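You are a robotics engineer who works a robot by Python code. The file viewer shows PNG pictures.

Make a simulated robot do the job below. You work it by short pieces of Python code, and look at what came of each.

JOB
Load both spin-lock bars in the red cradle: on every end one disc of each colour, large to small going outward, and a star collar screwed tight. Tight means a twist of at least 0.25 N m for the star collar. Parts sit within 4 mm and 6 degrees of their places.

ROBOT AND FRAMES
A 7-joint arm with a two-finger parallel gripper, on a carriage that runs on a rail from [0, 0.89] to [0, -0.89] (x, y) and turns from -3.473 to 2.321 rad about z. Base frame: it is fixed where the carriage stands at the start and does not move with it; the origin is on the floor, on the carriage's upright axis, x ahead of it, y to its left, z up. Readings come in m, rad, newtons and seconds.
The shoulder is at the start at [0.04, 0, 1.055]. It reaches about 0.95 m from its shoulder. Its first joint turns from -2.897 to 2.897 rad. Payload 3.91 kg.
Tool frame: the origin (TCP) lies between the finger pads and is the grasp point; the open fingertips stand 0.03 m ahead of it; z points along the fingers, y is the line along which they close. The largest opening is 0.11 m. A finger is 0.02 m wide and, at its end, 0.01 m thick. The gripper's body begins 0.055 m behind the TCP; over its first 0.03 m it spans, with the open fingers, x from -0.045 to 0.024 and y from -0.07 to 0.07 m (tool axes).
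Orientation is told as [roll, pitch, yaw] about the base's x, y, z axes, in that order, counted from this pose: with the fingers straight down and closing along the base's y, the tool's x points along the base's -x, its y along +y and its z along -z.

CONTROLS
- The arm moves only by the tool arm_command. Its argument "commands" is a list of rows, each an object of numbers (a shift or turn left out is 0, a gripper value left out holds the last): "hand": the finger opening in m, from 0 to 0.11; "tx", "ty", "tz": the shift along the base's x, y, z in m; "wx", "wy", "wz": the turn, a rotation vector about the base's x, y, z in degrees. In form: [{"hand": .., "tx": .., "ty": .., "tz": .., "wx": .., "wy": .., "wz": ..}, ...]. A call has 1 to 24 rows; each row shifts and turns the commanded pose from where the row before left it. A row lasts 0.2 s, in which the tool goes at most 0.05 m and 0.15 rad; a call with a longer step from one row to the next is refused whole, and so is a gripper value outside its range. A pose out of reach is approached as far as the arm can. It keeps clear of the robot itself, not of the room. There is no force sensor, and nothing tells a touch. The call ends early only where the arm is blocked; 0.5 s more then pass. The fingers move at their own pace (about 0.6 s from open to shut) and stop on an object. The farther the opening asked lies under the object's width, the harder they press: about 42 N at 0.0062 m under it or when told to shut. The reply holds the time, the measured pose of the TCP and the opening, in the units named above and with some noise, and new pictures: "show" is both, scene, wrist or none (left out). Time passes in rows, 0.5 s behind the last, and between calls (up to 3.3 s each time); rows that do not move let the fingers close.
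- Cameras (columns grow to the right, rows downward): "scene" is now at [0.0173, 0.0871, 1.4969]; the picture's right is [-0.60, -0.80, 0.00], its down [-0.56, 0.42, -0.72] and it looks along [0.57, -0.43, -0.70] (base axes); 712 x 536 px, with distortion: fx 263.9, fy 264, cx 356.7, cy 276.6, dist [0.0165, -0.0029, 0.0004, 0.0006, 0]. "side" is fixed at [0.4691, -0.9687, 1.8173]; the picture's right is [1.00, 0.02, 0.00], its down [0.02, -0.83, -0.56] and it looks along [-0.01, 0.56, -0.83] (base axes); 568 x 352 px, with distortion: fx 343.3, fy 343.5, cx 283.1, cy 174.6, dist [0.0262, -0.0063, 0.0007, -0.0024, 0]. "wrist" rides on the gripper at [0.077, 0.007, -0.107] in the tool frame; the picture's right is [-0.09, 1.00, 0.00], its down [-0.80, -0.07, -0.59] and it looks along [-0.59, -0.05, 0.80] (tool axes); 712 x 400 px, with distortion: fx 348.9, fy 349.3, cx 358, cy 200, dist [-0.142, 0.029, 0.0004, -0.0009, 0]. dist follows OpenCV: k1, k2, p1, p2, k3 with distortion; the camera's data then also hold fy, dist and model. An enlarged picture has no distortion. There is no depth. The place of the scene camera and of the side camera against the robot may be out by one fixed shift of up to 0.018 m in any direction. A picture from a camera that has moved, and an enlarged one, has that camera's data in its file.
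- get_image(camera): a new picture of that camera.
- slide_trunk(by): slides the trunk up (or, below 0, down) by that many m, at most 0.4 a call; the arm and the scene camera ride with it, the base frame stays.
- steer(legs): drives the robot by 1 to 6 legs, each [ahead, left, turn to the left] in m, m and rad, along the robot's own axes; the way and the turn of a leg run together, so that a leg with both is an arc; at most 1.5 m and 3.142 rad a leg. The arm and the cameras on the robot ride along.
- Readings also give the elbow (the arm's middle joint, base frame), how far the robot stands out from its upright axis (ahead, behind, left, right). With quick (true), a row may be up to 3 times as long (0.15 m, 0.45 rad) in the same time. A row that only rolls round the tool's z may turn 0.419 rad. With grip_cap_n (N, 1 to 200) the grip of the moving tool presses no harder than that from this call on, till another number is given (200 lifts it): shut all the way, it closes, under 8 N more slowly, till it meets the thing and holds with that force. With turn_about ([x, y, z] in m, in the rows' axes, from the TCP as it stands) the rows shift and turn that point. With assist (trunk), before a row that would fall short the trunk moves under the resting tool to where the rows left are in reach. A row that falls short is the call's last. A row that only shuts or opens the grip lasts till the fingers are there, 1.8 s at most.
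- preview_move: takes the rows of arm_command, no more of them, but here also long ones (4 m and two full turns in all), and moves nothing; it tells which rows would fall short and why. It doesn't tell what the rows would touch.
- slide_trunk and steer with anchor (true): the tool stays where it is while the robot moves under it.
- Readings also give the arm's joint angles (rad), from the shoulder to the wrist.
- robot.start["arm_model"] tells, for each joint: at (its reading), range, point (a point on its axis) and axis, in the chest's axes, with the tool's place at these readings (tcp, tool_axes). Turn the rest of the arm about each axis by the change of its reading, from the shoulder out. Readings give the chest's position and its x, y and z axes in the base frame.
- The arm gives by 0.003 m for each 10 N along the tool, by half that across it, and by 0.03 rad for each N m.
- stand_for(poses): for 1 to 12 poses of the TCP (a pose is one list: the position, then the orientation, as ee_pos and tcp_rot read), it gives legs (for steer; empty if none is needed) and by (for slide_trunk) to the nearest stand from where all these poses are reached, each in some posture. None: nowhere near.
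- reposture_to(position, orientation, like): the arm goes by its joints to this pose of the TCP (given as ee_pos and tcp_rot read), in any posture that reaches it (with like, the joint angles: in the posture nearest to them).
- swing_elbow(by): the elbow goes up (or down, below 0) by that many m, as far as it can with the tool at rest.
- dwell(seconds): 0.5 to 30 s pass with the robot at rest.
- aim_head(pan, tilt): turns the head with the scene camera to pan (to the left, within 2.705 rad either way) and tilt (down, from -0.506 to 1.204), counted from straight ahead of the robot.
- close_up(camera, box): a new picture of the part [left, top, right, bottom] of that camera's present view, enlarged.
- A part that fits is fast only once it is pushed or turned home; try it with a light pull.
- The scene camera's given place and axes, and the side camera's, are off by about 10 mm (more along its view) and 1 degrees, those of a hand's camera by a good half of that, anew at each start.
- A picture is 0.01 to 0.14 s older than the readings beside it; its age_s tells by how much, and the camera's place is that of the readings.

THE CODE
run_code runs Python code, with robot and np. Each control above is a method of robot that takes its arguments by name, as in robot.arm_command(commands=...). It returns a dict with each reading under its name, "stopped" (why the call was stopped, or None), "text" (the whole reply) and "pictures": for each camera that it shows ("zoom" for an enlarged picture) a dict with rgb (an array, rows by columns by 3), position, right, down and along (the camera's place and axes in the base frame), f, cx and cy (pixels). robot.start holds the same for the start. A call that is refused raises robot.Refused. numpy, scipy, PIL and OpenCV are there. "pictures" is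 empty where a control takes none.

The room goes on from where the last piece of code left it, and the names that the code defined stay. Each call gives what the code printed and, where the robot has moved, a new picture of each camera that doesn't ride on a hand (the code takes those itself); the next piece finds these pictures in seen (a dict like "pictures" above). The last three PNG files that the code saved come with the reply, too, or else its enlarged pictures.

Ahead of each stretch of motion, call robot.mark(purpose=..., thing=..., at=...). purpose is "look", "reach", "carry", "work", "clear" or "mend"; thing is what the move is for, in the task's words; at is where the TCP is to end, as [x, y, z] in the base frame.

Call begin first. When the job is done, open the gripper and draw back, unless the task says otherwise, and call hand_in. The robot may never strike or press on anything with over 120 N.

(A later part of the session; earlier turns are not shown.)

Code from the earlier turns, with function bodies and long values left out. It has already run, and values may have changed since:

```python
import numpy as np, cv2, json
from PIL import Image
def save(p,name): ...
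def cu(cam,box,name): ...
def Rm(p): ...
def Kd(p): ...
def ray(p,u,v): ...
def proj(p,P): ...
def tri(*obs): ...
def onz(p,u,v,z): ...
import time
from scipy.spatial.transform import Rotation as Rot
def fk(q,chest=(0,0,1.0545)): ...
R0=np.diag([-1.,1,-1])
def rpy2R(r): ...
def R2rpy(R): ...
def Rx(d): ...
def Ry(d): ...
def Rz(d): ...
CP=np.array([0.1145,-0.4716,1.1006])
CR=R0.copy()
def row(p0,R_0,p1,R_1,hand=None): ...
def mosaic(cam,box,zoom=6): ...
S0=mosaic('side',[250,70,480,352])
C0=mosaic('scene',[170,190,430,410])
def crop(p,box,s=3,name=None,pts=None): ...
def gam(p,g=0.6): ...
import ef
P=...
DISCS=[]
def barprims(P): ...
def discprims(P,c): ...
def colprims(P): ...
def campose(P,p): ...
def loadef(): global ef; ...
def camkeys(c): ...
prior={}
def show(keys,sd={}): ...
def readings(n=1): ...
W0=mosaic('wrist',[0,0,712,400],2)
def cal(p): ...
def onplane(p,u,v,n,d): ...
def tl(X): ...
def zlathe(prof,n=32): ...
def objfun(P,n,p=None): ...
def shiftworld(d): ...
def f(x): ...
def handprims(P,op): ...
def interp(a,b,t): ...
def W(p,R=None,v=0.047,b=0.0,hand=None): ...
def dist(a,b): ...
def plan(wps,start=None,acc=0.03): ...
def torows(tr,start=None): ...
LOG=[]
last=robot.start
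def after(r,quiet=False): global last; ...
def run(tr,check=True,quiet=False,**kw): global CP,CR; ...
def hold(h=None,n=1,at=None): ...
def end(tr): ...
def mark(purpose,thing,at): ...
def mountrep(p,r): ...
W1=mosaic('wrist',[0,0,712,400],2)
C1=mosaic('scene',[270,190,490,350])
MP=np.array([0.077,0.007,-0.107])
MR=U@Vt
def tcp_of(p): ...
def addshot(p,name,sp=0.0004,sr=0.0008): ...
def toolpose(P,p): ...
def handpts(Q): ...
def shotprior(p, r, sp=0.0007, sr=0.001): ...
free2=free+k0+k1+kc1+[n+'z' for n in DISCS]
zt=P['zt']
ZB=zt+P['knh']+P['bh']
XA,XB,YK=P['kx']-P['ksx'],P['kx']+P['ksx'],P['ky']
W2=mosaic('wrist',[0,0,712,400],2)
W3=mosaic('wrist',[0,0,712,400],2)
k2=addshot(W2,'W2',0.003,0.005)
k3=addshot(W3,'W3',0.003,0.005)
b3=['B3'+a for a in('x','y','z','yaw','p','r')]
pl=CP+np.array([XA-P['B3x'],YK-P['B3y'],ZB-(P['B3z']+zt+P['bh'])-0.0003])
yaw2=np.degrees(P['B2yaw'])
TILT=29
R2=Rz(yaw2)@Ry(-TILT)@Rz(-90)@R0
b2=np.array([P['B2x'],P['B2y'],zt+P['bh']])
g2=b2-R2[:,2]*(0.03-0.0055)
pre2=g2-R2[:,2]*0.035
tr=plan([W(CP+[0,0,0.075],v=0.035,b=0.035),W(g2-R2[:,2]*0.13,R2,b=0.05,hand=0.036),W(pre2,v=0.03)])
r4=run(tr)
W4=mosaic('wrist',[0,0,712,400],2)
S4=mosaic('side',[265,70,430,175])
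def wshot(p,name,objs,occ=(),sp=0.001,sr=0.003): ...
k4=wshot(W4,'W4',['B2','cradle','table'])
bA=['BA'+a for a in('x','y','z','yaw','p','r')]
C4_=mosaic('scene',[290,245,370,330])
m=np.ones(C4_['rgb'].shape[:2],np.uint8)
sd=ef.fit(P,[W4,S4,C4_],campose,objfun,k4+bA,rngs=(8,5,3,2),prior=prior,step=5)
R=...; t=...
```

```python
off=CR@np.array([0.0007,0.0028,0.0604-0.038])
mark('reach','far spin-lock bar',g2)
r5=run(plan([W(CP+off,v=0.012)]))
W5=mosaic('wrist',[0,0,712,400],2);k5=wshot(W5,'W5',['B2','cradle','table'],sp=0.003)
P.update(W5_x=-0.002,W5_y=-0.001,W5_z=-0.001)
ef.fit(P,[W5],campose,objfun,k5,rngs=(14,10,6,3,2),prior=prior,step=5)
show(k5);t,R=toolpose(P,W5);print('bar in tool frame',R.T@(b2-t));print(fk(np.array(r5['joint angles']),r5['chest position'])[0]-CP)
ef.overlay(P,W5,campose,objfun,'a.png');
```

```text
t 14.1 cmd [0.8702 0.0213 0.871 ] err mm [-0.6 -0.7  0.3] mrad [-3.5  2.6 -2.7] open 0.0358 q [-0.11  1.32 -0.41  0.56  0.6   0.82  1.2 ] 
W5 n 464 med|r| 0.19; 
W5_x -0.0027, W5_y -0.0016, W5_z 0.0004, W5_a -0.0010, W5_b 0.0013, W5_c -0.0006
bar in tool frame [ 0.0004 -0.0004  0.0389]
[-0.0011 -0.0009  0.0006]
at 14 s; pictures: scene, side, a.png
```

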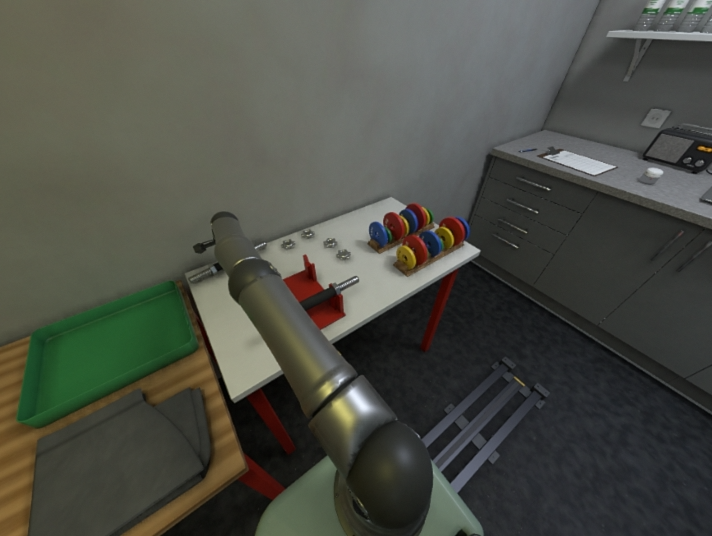

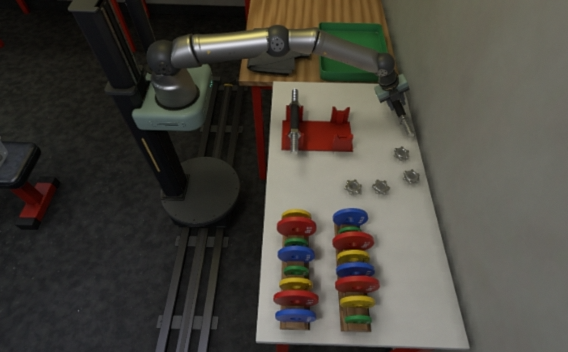

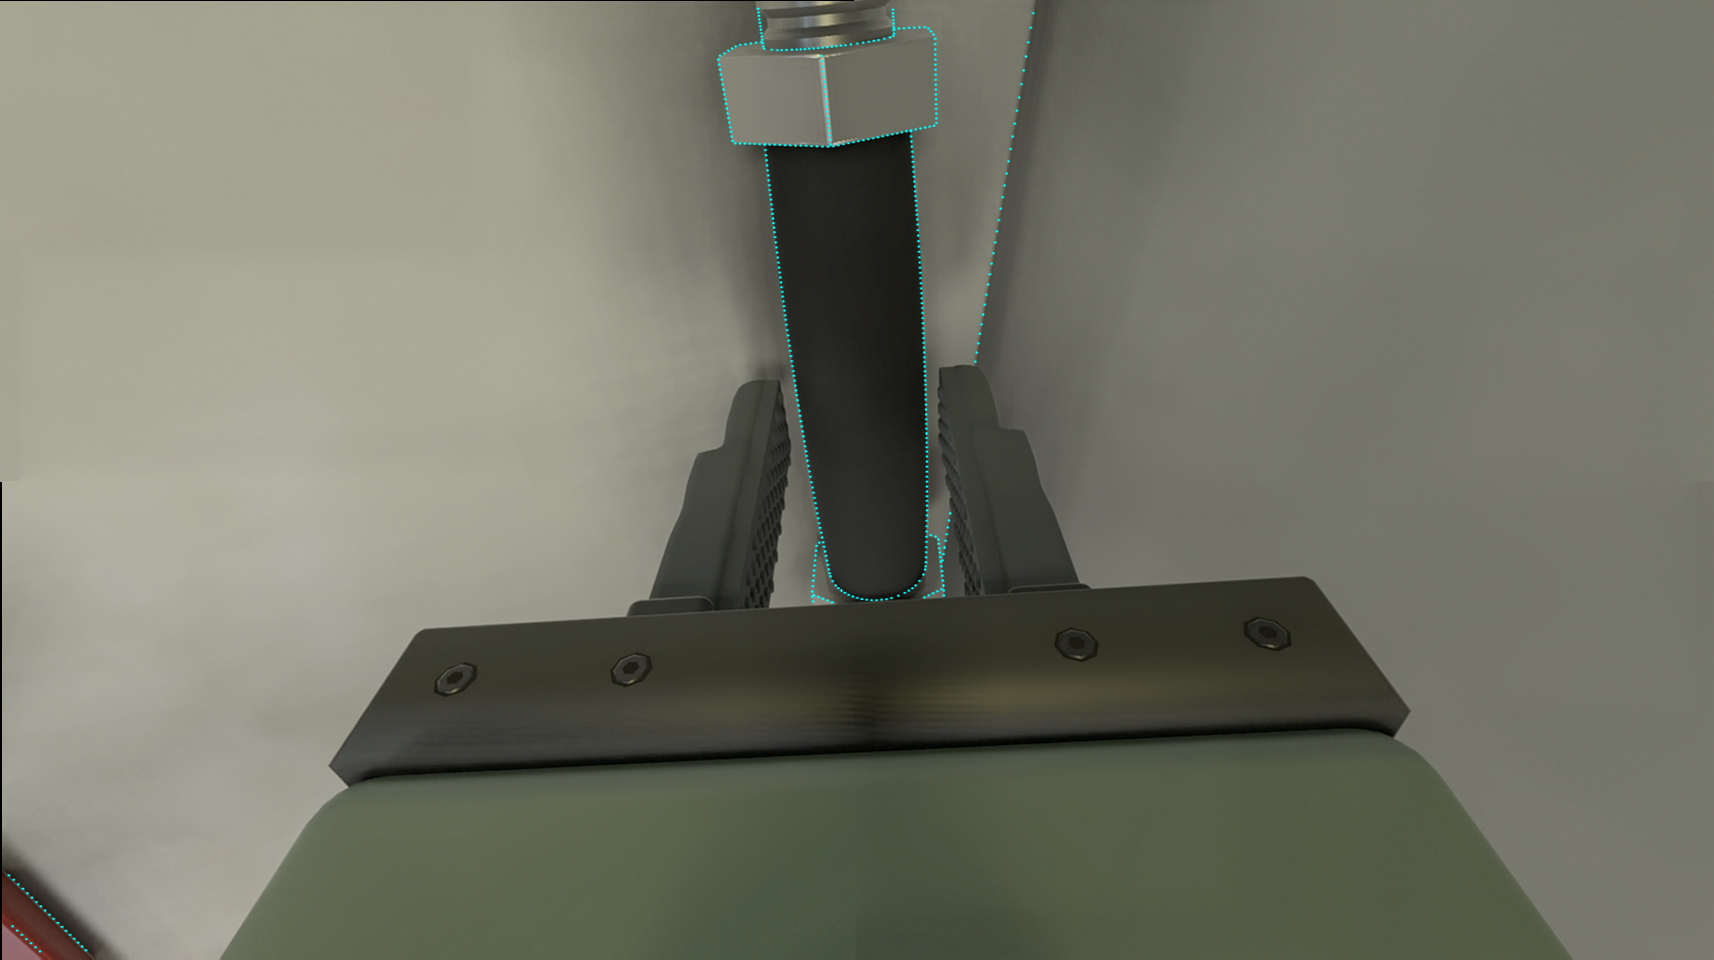

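```python
off=CR@np.array([0.0003,-0.0002,0.0389-0.0245])
tr=plan([W(CP+off,v=0.007)]);tr+=hold(None,2,end(tr));tr+=hold(0.0,1,end(tr))
r6=run(tr)
W6=mosaic('wrist',[0,0,712,400],2);k6=wshot(W6,'W6',['B2','cradle','table'],sp=0.003)
P.update(W6_x=-0.0027,W6_y=-0.0016,W6_z=0.0004)
ef.fit(P,[W6],campose,objfun,k6,rngs=(14,10,6,3,2),prior=prior,step=5)
show(k6);t,R=toolpose(P,W6);print('bar in tool frame',R.T@(b2-t));print(fk(np.array(r6['joint angles']),r6['chest position'])[0]-CP)
ef.overlay(P,W6,campose,objfun,'a.png');
```

```text
t 15.5 cmd [0.8768 0.0227 0.8583] err mm [-1.2  1.   1.5] mrad [-3.3  1.6 -2.7] open 0.0305 q [-0.1   1.4  -0.42  0.44  0.59  0.86  1.24] 
W6 n 365 med|r| 0.29; 
W6_x -0.0033, W6_y -0.0005, W6_z 0.0009, W6_a 0.0004, W6_b -0.0023, W6_c 0.0006
bar in tool frame [-0.0011 -0.0002  0.0251]
[-0.0014  0.0009  0.0005]
at 16 s; pictures: scene, side, a.png
```

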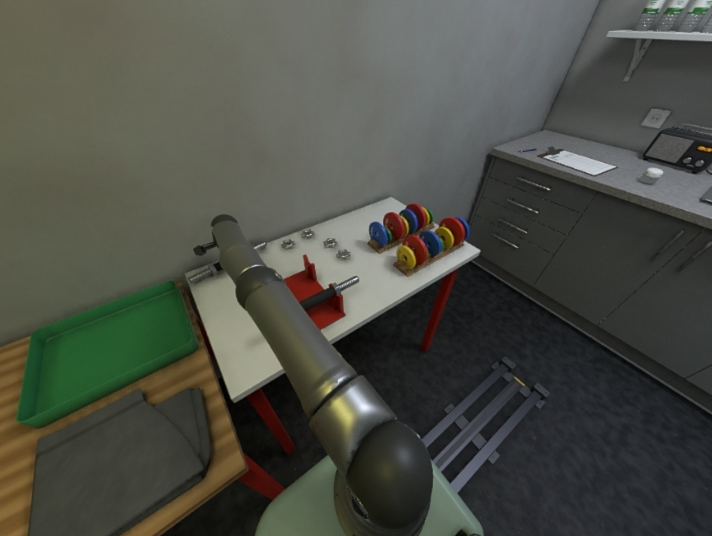

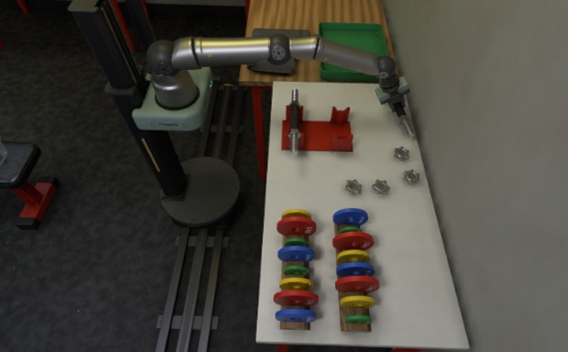

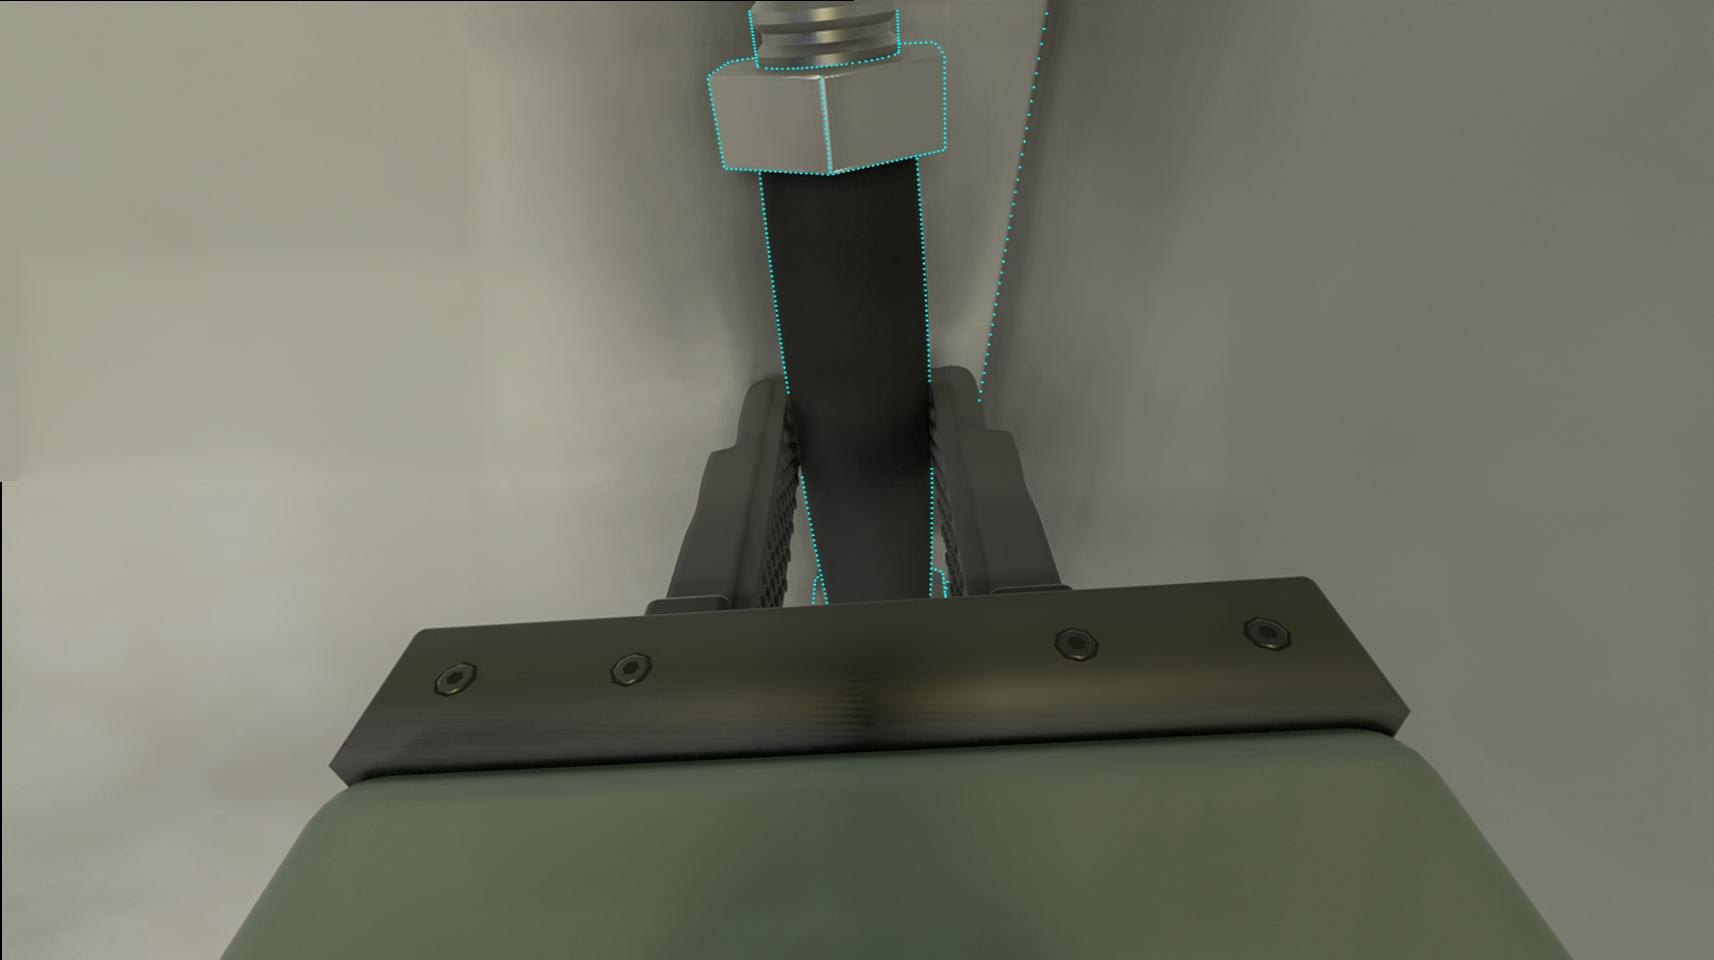

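```python
mark('carry','far spin-lock bar',[XB-0.012,YK,ZB+0.022])
r7=run(plan([W(CP+[-0.004,0,0.010],v=0.007,b=0.006),W(CP+[-0.03,-0.005,0.022],v=0.015)]))
W7=mosaic('wrist',[0,0,712,400],2)
a=W6['rgb'][0:640,600:1100];b=W7['rgb'][0:640,600:1100]
Image.fromarray(np.hstack([a,b])).save('a.png')
```

```text
t 16.9 cmd [0.8468 0.0177 0.8803] err mm [ 0.8 -0.3 -0.1] mrad [-3.5  8.7 -2.7] open 0.0305 q [-0.14  1.2  -0.38  0.81  0.61  0.73  1.12]
at 17 s; pictures: scene, side, a.png
```

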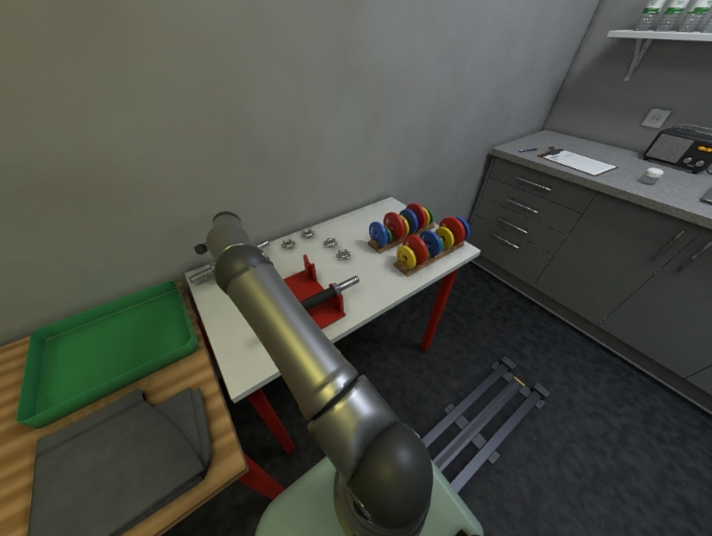

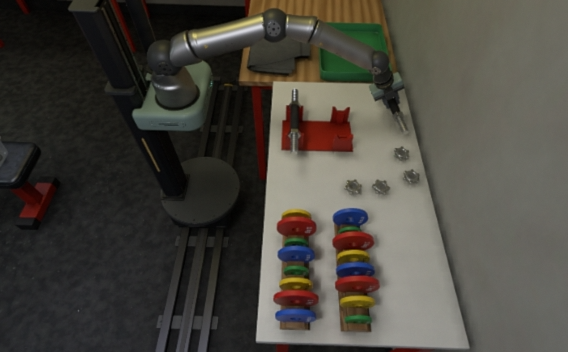

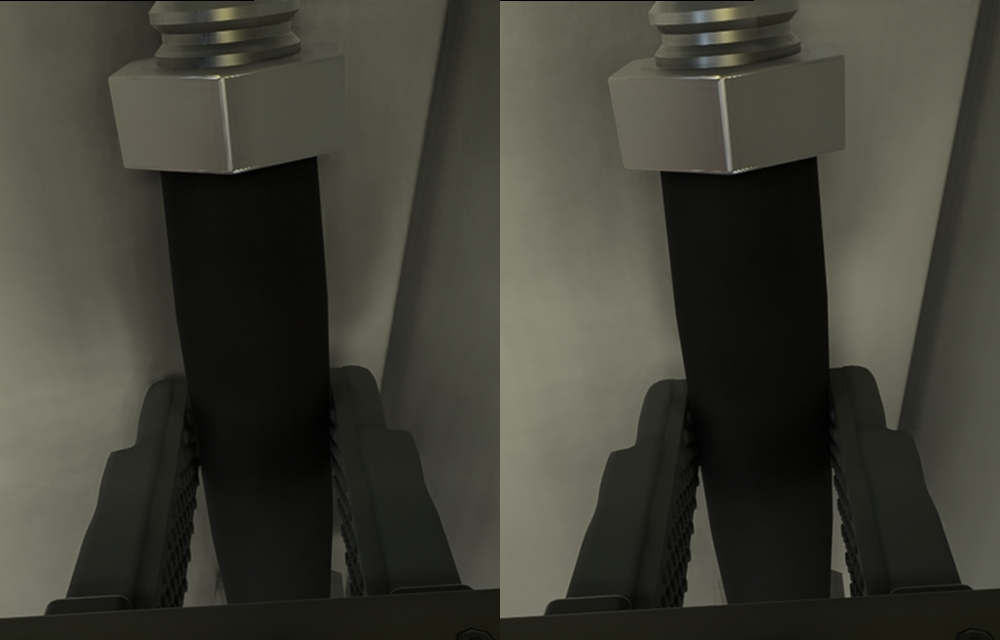

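```python
RB=Ry(-TILT)@Rz(-90)@R0;inh=np.array([-0.0011,-0.0002,0.0251])
seatB=np.array([XB,YK,ZB])-RB@inh
tr=plan([W([0.79,-0.015,seatB[2]+0.055],Rz(6)@RB,v=0.035,b=0.05),W(seatB+[0,0,0.055],RB,v=0.04,b=0.025),W(seatB+[0,0,0.022],v=0.02)])
r8=run(tr)
W8=mosaic('wrist',[0,0,712,400],2);S8=mosaic('side',[275,70,370,175])
k8=wshot(W8,'W8',['B3','cradle','table','BA'],sp=0.002)
S8.update(tcp=W8['tcp'],hw=W8,op=0.0305,objs=['B3','cradle'],occ=['hand','BA'],name='S8')
P.update(B3x=XB,B3y=YK,B3z=P['knh']+0.022,B3yaw=0,B3p=0,B3r=0)
sd=ef.fit(P,[W8,S8],campose,objfun,k8+b3,rngs=(14,10,6,3,2),prior=prior,step=5)
show(k8+b3,sd);print('bar',P['B3x'],P['B3y'],P['B3z']+zt+P['bh'],'seat',XB,YK,ZB)
ef.overlay(P,W8,campose,objfun,'a.png');ef.overlay(P,S8,campose,objfun,'b.png',s=2,box=[0,100,570,520]);
```

```text
t 20.2 cmd [ 0.6369 -0.1195  0.9472] err mm [-0.4 -0.1  1.8] mrad [-0.   7.1  2.8] open 0.0305 q [ 0.02  0.57 -0.29  1.81  0.76  0.38  0.69] 
W8 n 1329 med|r| 0.24; S8 n 744 med|r| 0.53; 
W8_x -0.0028, W8_y 0.0001, W8_z 0.0004, W8_a 0.0002(0.0008), W8_b 0.0053(0.0004), W8_c 0.0021(0.0004), B3x 0.6461, B3y -0.1205, B3z 0.0882, B3yaw 0.0043(0.0014), B3p 0.0033(0.0024), B3r 0.0263(0.0057)
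bar 0.6461296615676964 -0.12045436689789049 0.9253599089749013 seat 0.6488970887109424 -0.12063861856626419 0.9031494762358271
at 20 s; pictures: scene, side, a.png, b.png
```

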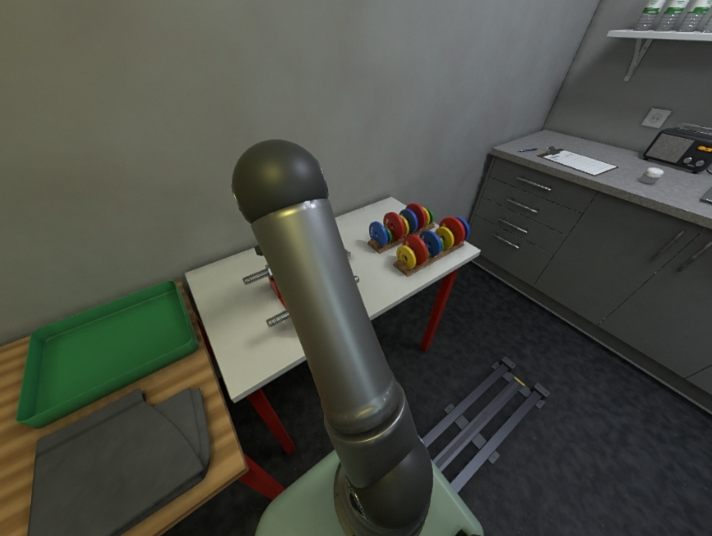

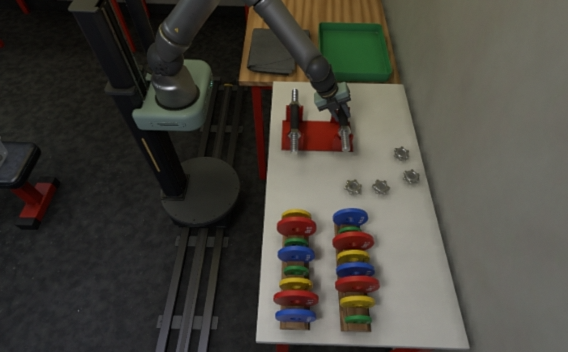

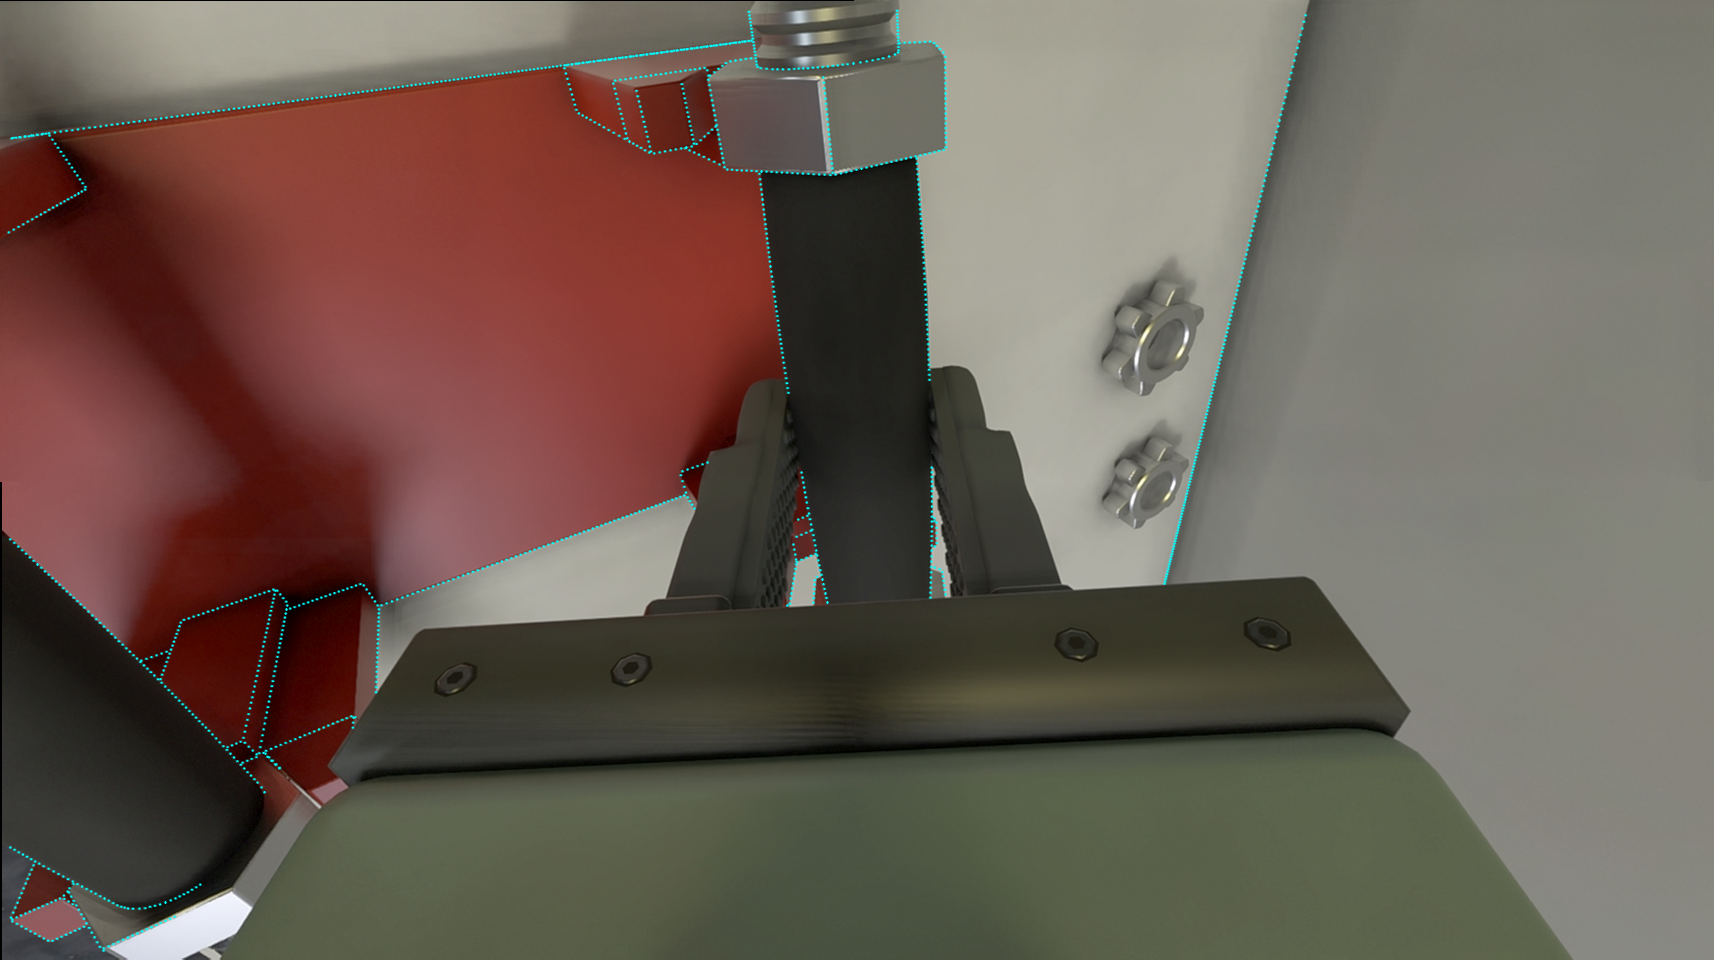

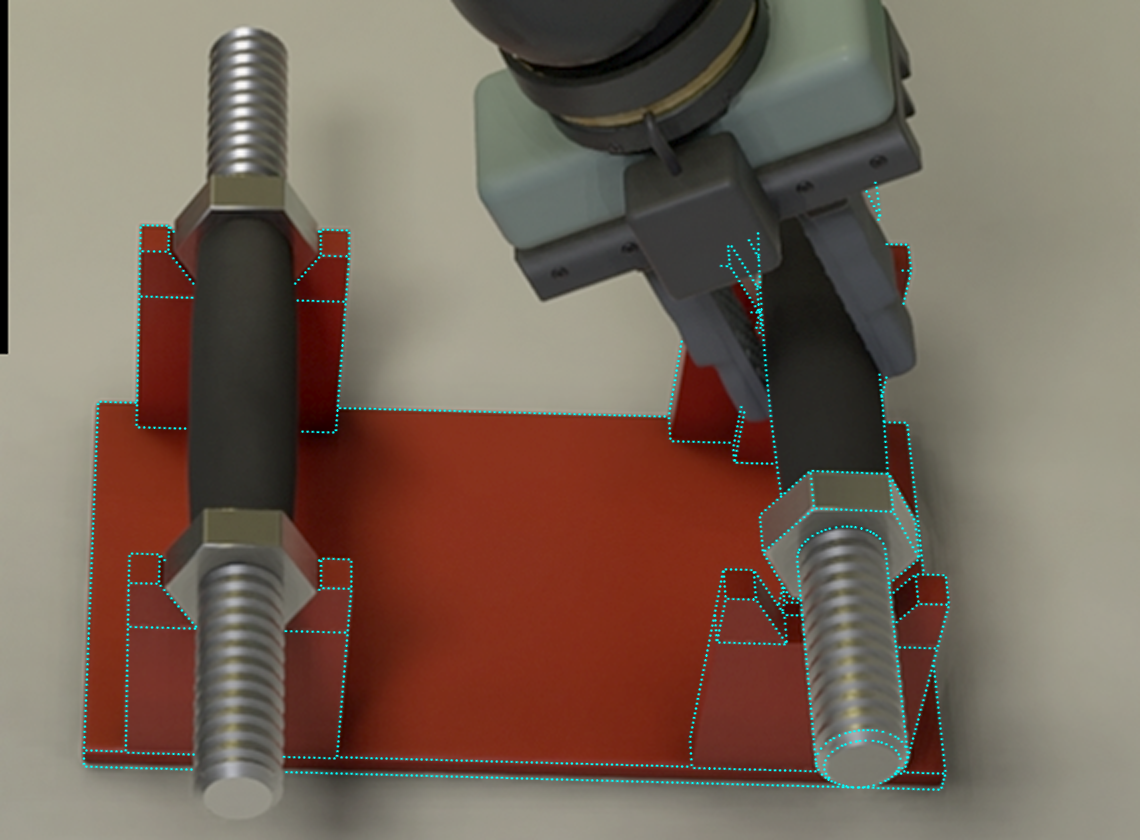

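```python
bc=np.array([P['B3x'],P['B3y'],P['B3z']+zt+P['bh']]);dR=Rz(-0.3)@Ry(-1.2)
def moved(c_from,c_to,dR):return np.array(c_to)+dR@(CP-c_from),dR@CR
p1,R1=moved(bc,[XB,YK+0.0002,ZB+0.010],dR);p2,_=moved(bc,[XB,YK+0.0002,ZB-0.0002],dR)
tr=plan([W(p1,R1,v=0.012,b=0.005),W(p2,v=0.008)]);tr+=hold(None,1,end(tr));tr+=hold(0.045,1,end(tr))
run(tr)
TL=12;RR=Ry(-TL)@R0
up=np.array([0.60,-0.135,1.03])
mark('clear','far spin-lock bar',up)
r=run(plan([W(CP-CR[:,2]*0.05,v=0.03,b=0.025),W(up,Ry(-TL)@Rz(-45)@R0,hand=0.032)]))
for L in LOG:
    f=fk(L['q'],L['chest']);print(L['t'],((f[0]-L['CP'])*1000).round(1),((L['ep']-L['CP'])*1000).round(1),(Rot.from_matrix(L['R']@L['CR'].T).as_rotvec()*1000).round(1),L['chest'])
S9=mosaic('side',[265,70,375,175]);save(gam(S9,.7),'a.png')
```

```text
t 22.3 cmd [ 0.6392 -0.1195  0.9246] err mm [ 0.7  0.2 -0.7] mrad [3.  1.1 1. ] open 0.0441 q [ 0.09  0.61 -0.19  1.82  0.84  0.29  0.6 ] 
t 24.6 cmd [ 0.6   -0.135  1.03 ] err mm [ 1.  -0.5  1.1] mrad [-5.4 -3.7  0.3] open 0.0316 q [ 0.    0.48 -0.34  1.63  0.28  0.86  0.33] 
4.0 [ 1.3 -0.  -0.2] [ 2.1 -1.   0.5] [-3.   1.9 -2.5] [-0.0005, 0.0004, 1.0549]
5.7 [ 0.8  0.3 -1. ] [ 2.2  0.4 -0.5] [-2.6  1.  -2.7] [-0.0003, 0.0002, 1.0549]
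8.6 [-0.5  0.4  0.4] [0.9 0.9 1.2] [2.  4.  2.8] [-0.0004, 0.0002, 1.0539]
10.1 [0.3 0.8 0.5] [1.2 0.6 0.5] [-1.  1. -1.] [-0.0005, 0.0003, 1.0539]
13.2 [-1.9  0.4 -1. ] [-1.4 -0.8 -1.6] [-3.5  2.6 -2.7] [-0.0007, 0.0003, 1.0546]
14.1 [-1.1 -0.9  0.6] [-0.6 -0.7  0.3] [-3.5  2.6 -2.7] [-0.0007, 0.0003, 1.0546]
15.5 [-1.4  0.9  0.5] [-1.2  1.   1.5] [-3.3  1.6 -2.7] [-0.0008, 0.0003, 1.0546]
16.9 [0.5 0.2 0.6] [ 0.8 -0.3 -0.1] [-3.5  8.7 -2.7] [0.0004, 0.0002, 1.055]
20.2 [-1.4  0.1  0.5] [-0.4 -0.1  1.8] [-0.   7.1  2.8] [0.0002, 0.0001, 1.0545]
22.3 [0.4 0.2 0.1] [ 0.7  0.2 -0.7] [3.  1.1 1. ] [-0.0006, 0.0002, 1.0551]
24.6 [-0.9 -0.2  0.5] [ 1.  -0.5  1.1] [-5.4 -3.7  0.3] [-0.0007, 0.0002, 1.0551]
at 25 s; pictures: scene, side, a.png
```

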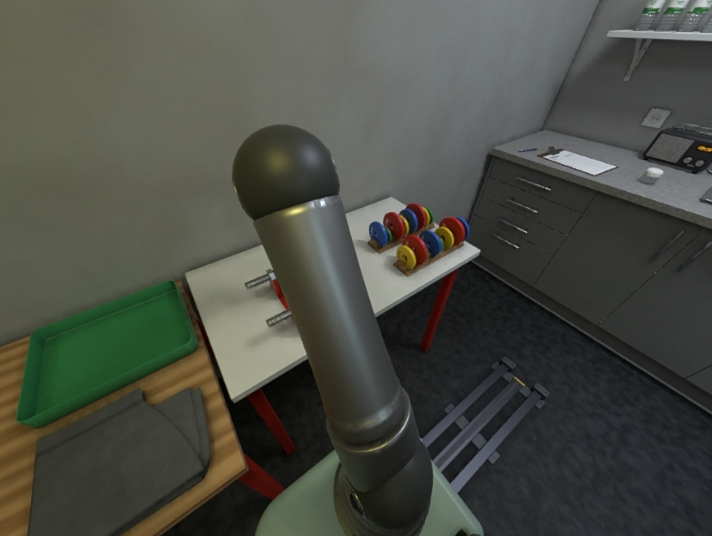

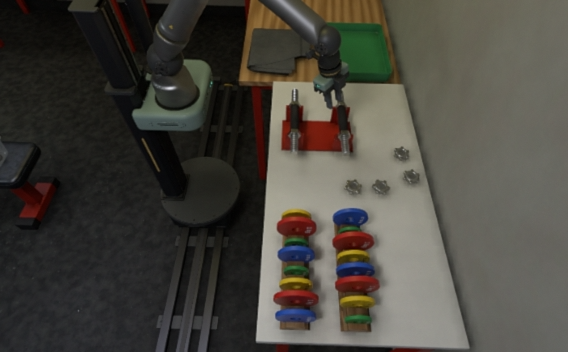

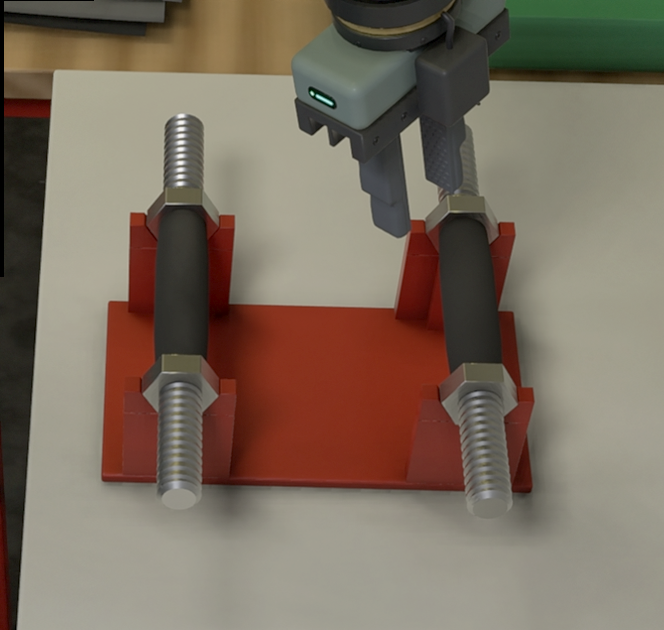

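```python
P.update(BBx=XB,BBy=YK,BBz=P['knh'],BByaw=0,BBp=0,BBr=0);bB=['BB'+a for a in('x','y','z','yaw','p','r')]
S9.update(objs=['BA','BB','cradle'],occ=['hand'],tcp=(CP.copy(),CR.copy()),op=0.032,name='S9')
P.update(BAz=P['knh'],BAp=0,BAr=0)
sd=ef.fit(P,[S9],campose,objfun,['BAx','BAy','BAyaw','BBx','BBy','BByaw'],rngs=(5,3,2),prior=prior,step=4);show(bA+bB,sd)
ch0=np.array(last['chest position'])
mark('reach','red disc',[0.649,-0.57,0.955])
r=robot.steer(legs=[[0,-0.39,0]]);print(r['text'])
d=np.array(r['chest position'])-ch0;CP=CP+[0,d[1],0];after(r)
W9=mosaic('wrist',[0,0,712,400],2);save(gam(W9,.8),'a.png')
```

```text
S9 n 1475 med|r| 0.43; 
BAx 0.4794, BAy -0.1201, BAz 0.0660, BAyaw -0.0014(0.0011), BAp 0.0000, BAr 0.0000, BBx 0.6489, BBy -0.1208, BBz 0.0660, BByaw 0.0038(0.0012), BBp 0.0000, BBr 0.0000
t: 27.1
ee_pos: [0.6001, -0.523, 1.0307]
tcp_rot: [0.147, -0.152, -0.794]
opening: 0.0316
joint angles: [0.0, 0.483, -0.344, 1.632, 0.283, 0.864, 0.332]
elbow: [0.2484, -0.4032, 1.3744]
trunk travel left (down, up): [-0.5, 0.09]
robot x, y, heading: [0.0012, -0.3911, 0.004]
stands out: [0.644, 0.209, 1.492, 0.709]
chest position: [0.0006, -0.3895, 1.0552]
chest axes: [[1.0, 0.0045, -0.0001], [-0.0045, 1.0, 0.0], [0.0001, 0.0, 1.0]]
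head pan, tilt: [-0.639, 0.773]
t 27.1 cmd [ 0.6    -0.5247  1.03  ] err mm [0.1 1.7 0.7] mrad [-4.7 -1.6  2.1] open 0.0316 q [ 0.    0.48 -0.34  1.63  0.28  0.86  0.33]
at 27 s; pictures: scene, side, a.png
```

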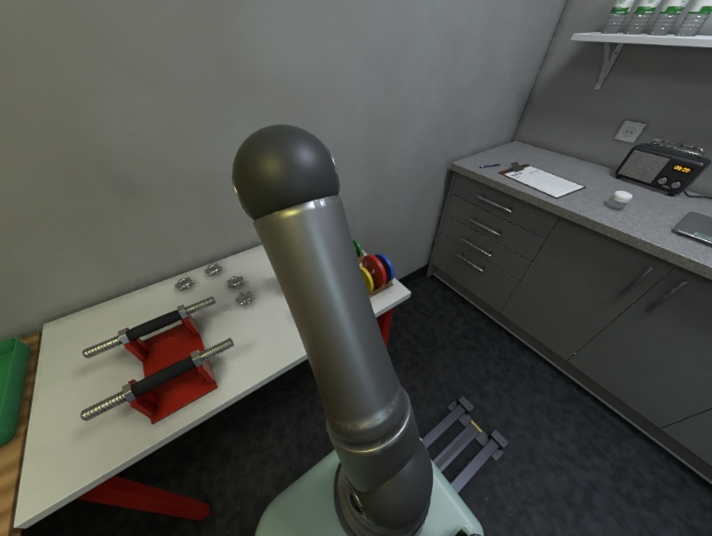

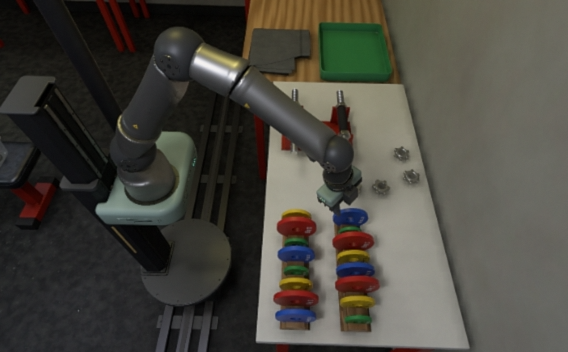

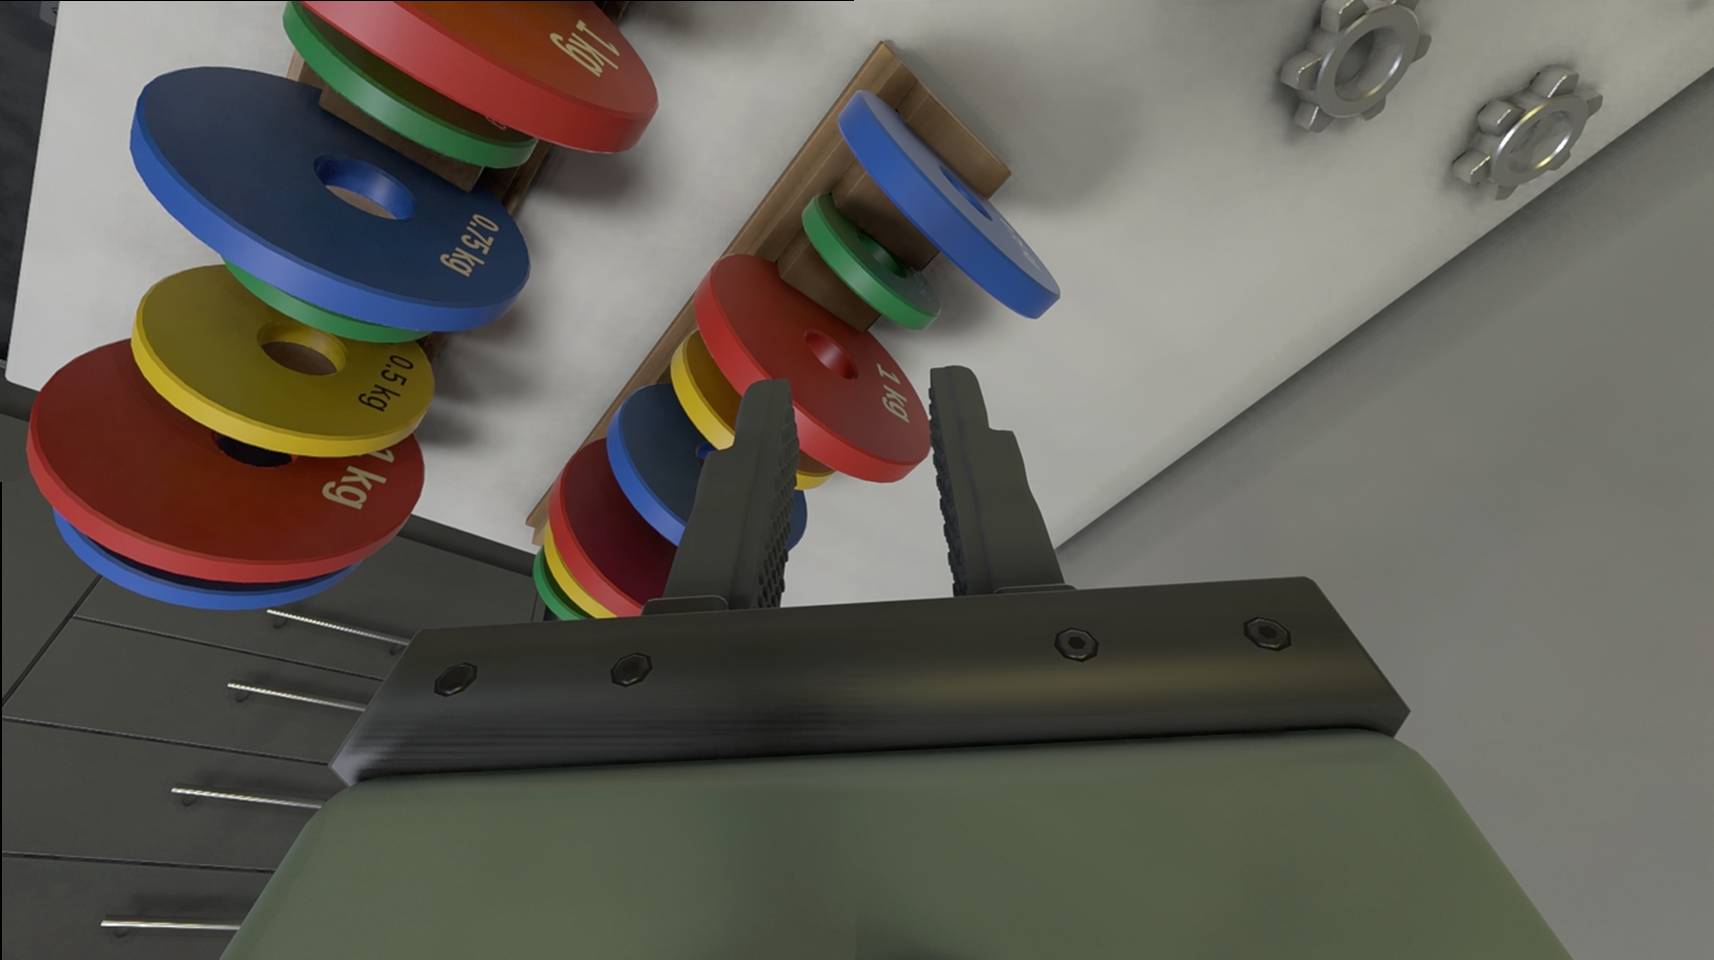

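```python
k9=wshot(W9,'W9',DISCS+['R1','R2','C2','C3','table'],sp=0.003,sr=0.005)
ef.fit(P,[W9],campose,objfun,k9,rngs=(14,10,6,3,2),prior=prior,step=8);show(k9)
C9=mosaic('scene',[70,255,265,435]);C9.update(objs=['BA','BB','cradle','C1','C2','C3','C4','table'],name='C9');kc9=addshot(C9,'sC9',0.002,0.005)
m=np.ones(C9['rgb'].shape[:2],np.uint8);m[:300,-90:]=0;C9['mask']=m>0
ef.fit(P,[C9],campose,objfun,kc9,rngs=(14,10,6,3,2),prior=prior,step=8);show(kc9)
for k in k2+k3:prior[k]=(P[k],0.001 if k[-1] in'xyz' else 0.002)
for k in k4+k5+k6+k8+k9:prior[k]=(0 if k[-1]!='x' else -0.001,0.0015 if k[-1] in'xyz' else 0.003)
W3['objs']=['cradle','table','C4'];W3['occ']=['hand'];m=np.ones(W3['rgb'].shape[:2],np.uint8);m[:,660:1020]=0;W3['mask']=m>0
W8['objs']=['cradle','table','BA','C1','C2'];m=np.ones(W8['rgb'].shape[:2],np.uint8);m[:,700:960]=0;W8['mask']=m>0
free3=[k for k in free2]+k2+k3+k4+k5+k8+k9+kc9+['BAx','BAy','BAyaw','BBx','BBy','BByaw','BAz','BBz','dch','bch']
t=time.time()
sd=ef.fit(P,[S0,C0,W0,W1,C1,W2,W3,W4,W5,W8,W9,C9,S9],campose,objfun,free3,rngs=(3,2,2),prior=prior,step=6,extra=handpts)
print(time.time()-t);show([k for k in free3 if k[0]!='D'],sd)
for n in DISCS:show([n+a for a in 'xyzac'])
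ef.overlay(P,W9,campose,objfun,'a.png');ef.overlay(P,C9,campose,objfun,'b.png');
```

```text
W9 n 2698 med|r| 0.25; 
W9_x -0.0012, W9_y 0.0023, W9_z -0.0004, W9_a -0.0020, W9_b -0.0030, W9_c 0.0044
sC9 n 1970 med|r| 0.34; 
sC9_x -0.0011, sC9_y 0.0011, sC9_z 0.0001, sC9_a -0.0003, sC9_b -0.0004, sC9_c -0.0000
S0 n 6483 med|r| 0.24; C0 n 3076 med|r| 0.29; W0 n 533 med|r| 0.35; W1 n 1809 med|r| 0.24; sC1 n 3364 med|r| 0.19; W2 n 996 med|r| 0.26; W3 n 721 med|r| 0.27; W4 n 464 med|r| 0.29; W5 n 387 med|r| 0.22; W8 n 1132 med|r| 0.21; W9 n 3542 med|r| 0.14; sC9 n 2624 med|r| 0.29; S9 n 987 med|r| 0.39; 
19.58046054840088
zt 0.8181(0.0004), tx0 0.3893(0.0004), tx1 0.9376(0.0006), ty0 -0.8205(0.0009), ty1 0.1785(0.0007), tyaw -0.0001(0.0008), kx 0.5644(0.0004), ky -0.1206(0.0004), kyaw -0.0013(0.0008), kL 0.1291, kW 0.0713, kT 0.0075, ksx 0.0850, kpw 0.0318, kpi 0.0606, kpo 0.0717, knh 0.0657, knw 0.0117, kth 0.0850, ktw 0.0230, ksw 0.0119, ksi 0.0522, kso 0.0586, ksh 0.0688, bL 0.1487, br 0.0123, bh 0.0189, bhi 0.0599, bho 0.0738, bg0 0.0145, bg1 0.0160, Rr 0.0578, Rb 0.0519, Ry 0.0449, Rg 0.0348, Tr 0.0136, Tb 0.0126, Ty 0.0117, Tg 0.0101, dh 0.0130, cR 0.0210, cH 0.0183, ch 0.0133, cL 0.0283, cw0 0.0062, cw1 0.0036, cz0 0.0036, cz1 0.0154, dz 0.0110(0.0005), rL 0.1594, rW 0.0397, rT 0.0059(0.0007), rbw 0.0239, rbh 0.0340, B1x 0.7435(0.0004), B1y -0.0301(0.0004), B1yaw 0.4214(0.0011), B2x 0.8863(0.0005), B2y 0.0234(0.0005), B2yaw 0.1733(0.0011), C1x 0.8647(0.0005), C1y -0.1996(0.0005), C1yaw -1.7688(0.0061), C2x 0.8816(0.0005), C2y -0.2990(0.0005), C2yaw -1.8135(0.0057), C3x 0.7726(0.0005), C3y -0.3446(0.0005), C3yaw -0.1455(0.0052), C4x 0.6795(0.0004), C4y -0.3466(0.0004), C4yaw 0.1470(0.0058), R1x 0.4893(0.0005), R1y -0.6308(0.0006), R1yaw -0.0009(0.0014), R2x 0.6493(0.0005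), R2y -0.6309(0.0006), R2yaw -0.0011(0.0011), side_x -0.0125(0.0008), side_y 0.0091(0.0005), side_z 0.0185(0.0012), side_a -0.0027(0.0003), side_b -0.0024(0.0006), side_c 0.0086(0.0007), scene_x 0.0127(0.0007), scene_y 0.0086(0.0005), scene_z 0.0008(0.0008), scene_a 0.0037(0.0003), scene_b 0.0061(0.0006), scene_c 0.0131(0.0006), wrist_x -0.0016, wrist_y -0.0018, wrist_z -0.0109, wrist_a 0.0013(0.0007), wrist_b -0.0043(0.0007), wrist_c 0.0033(0.0008), hrx 0.0228, hry 0.0546, hrz0 -0.0737, hpx 0.0092, W0_x 0.0008(0.0006), W0_y -0.0003(0.0006), W0_z -0.0001(0.0004), W0_a 0.0006(0.0006), W0_b 0.0007(0.0007), W0_c 0.0006(0.0007), W1_x 0.0017(0.0004), W1_y -0.0004(0.0004), W1_z 0.0011(0.0004), W1_a -0.0008(0.0007), W1_b -0.0001(0.0006), W1_c -0.0007(0.0006), sC1_x 0.0001, sC1_y -0.0001, sC1_z -0.0001, sC1_a -0.0000, sC1_b 0.0001, sC1_c 0.0001, W2_x 0.0015(0.0004), W2_y -0.0016(0.0004), W2_z -0.0011(0.0004), W2_a 0.0025(0.0010), W2_b 0.0001(0.0008), W2_c 0.0005(0.0008), W3_x 0.0019(0.0004), W3_y -0.0001(0.0004), W3_z 0.0000(0.0004), W3_a 0.0038(0.0011), W3_b -0.0008(0.0009), W3_c 0.0016(0.0011), W4_x -0.0025(0.0005), W4_y -0.0010(0.0005), W4_z -0.0010(0.0004), W4_a -0.0005(0.0020), W4_b -0.0019(0.0014), W4_c -0.0006(0.0011), W5_x -0.0020(0.0005), W5_y -0.0014(0.0005), W5_z 0.0003(0.0004), W5_a -0.0011(0.0020), W5_b 0.0018(0.0017), W5_c -0.0012(0.0016), W8_x -0.0023(0.0004), W8_y 0.0002(0.0004), W8_z 0.0004(0.0004), W8_a 0.0009(0.0012), W8_b 0.0047(0.0007), W8_c 0.0021(0.0008), W9_x -0.0008(0.0005), W9_y 0.0019(0.0005), W9_z -0.0002(0.0004), W9_a -0.0013(0.0009), W9_b -0.0026(0.0009), W9_c 0.0040(0.0007), sC9_x -0.0011(0.0004), sC9_y 0.0005(0.0006), sC9_z 0.0005(0.0005), sC9_a -0.0000(0.0005), sC9_b -0.0001(0.0005), sC9_c 0.0001(0.0004), BAx 0.4797(0.0004), BAy -0.1201(0.0004),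 BAyaw -0.0019(0.0010), BBx 0.6494(0.0004), BBy -0.1209(0.0004), BByaw 0.0045(0.0012), BAz 0.0661, BBz 0.0661, dch 0.0012, bch 0.0028
D10yx 0.4894, D10yy -0.4905, D10yz -0.0006, D10ya -0.0002, D10yc -0.0013
D11rx 0.4894, D11ry -0.5304, D11rz 0.0018, D11ra 0.0002, D11rc -0.0017
D12gx 0.4895, D12gy -0.5705, D12gz -0.0021, D12ga -0.0015, D12gc -0.0010
D13bx 0.4894, D13by -0.6104, D13bz 0.0007, D13ba 0.0004, D13bc -0.0006
D14gx 0.4893, D14gy -0.6504, D14gz -0.0020, D14ga 0.0006, D14gc -0.0004
D15yx 0.4894, D15yy -0.6904, D15yz -0.0005, D15ya 0.0005, D15yc -0.0002
D16rx 0.4893, D16ry -0.7304, D16rz 0.0019, D16ra 0.0001, D16rc -0.0007
D17bx 0.4893, D17by -0.7705, D17bz 0.0007, D17ba 0.0005, D17bc 0.0002
D20bx 0.6492, D20by -0.4906, D20bz 0.0006, D20ba -0.0007, D20bc -0.0005
D21gx 0.6491, D21gy -0.5305, D21gz -0.0020, D21ga 0.0003, D21gc -0.0006
D22rx 0.6493, D22ry -0.5706, D22rz 0.0019, D22ra 0.0001, D22rc -0.0010
D23yx 0.6492, D23yy -0.6106, D23yz -0.0005, D23ya -0.0003, D23yc -0.0007
D24bx 0.6493, D24by -0.6507, D24bz 0.0008, D24ba -0.0001, D24bc -0.0014
D25rx 0.6492, D25ry -0.6906, D25rz 0.0018, D25ra 0.0005, D25rc -0.0004
D26yx 0.6492, D26yy -0.7306, D26yz -0.0005, D26ya 0.0008, D26yc -0.0003
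D27gx 0.6493, D27gy -0.7706, D27gz -0.0019, D27ga -0.0008, D27gc 0.0003
at 27 s; pictures: a.png, b.png
```

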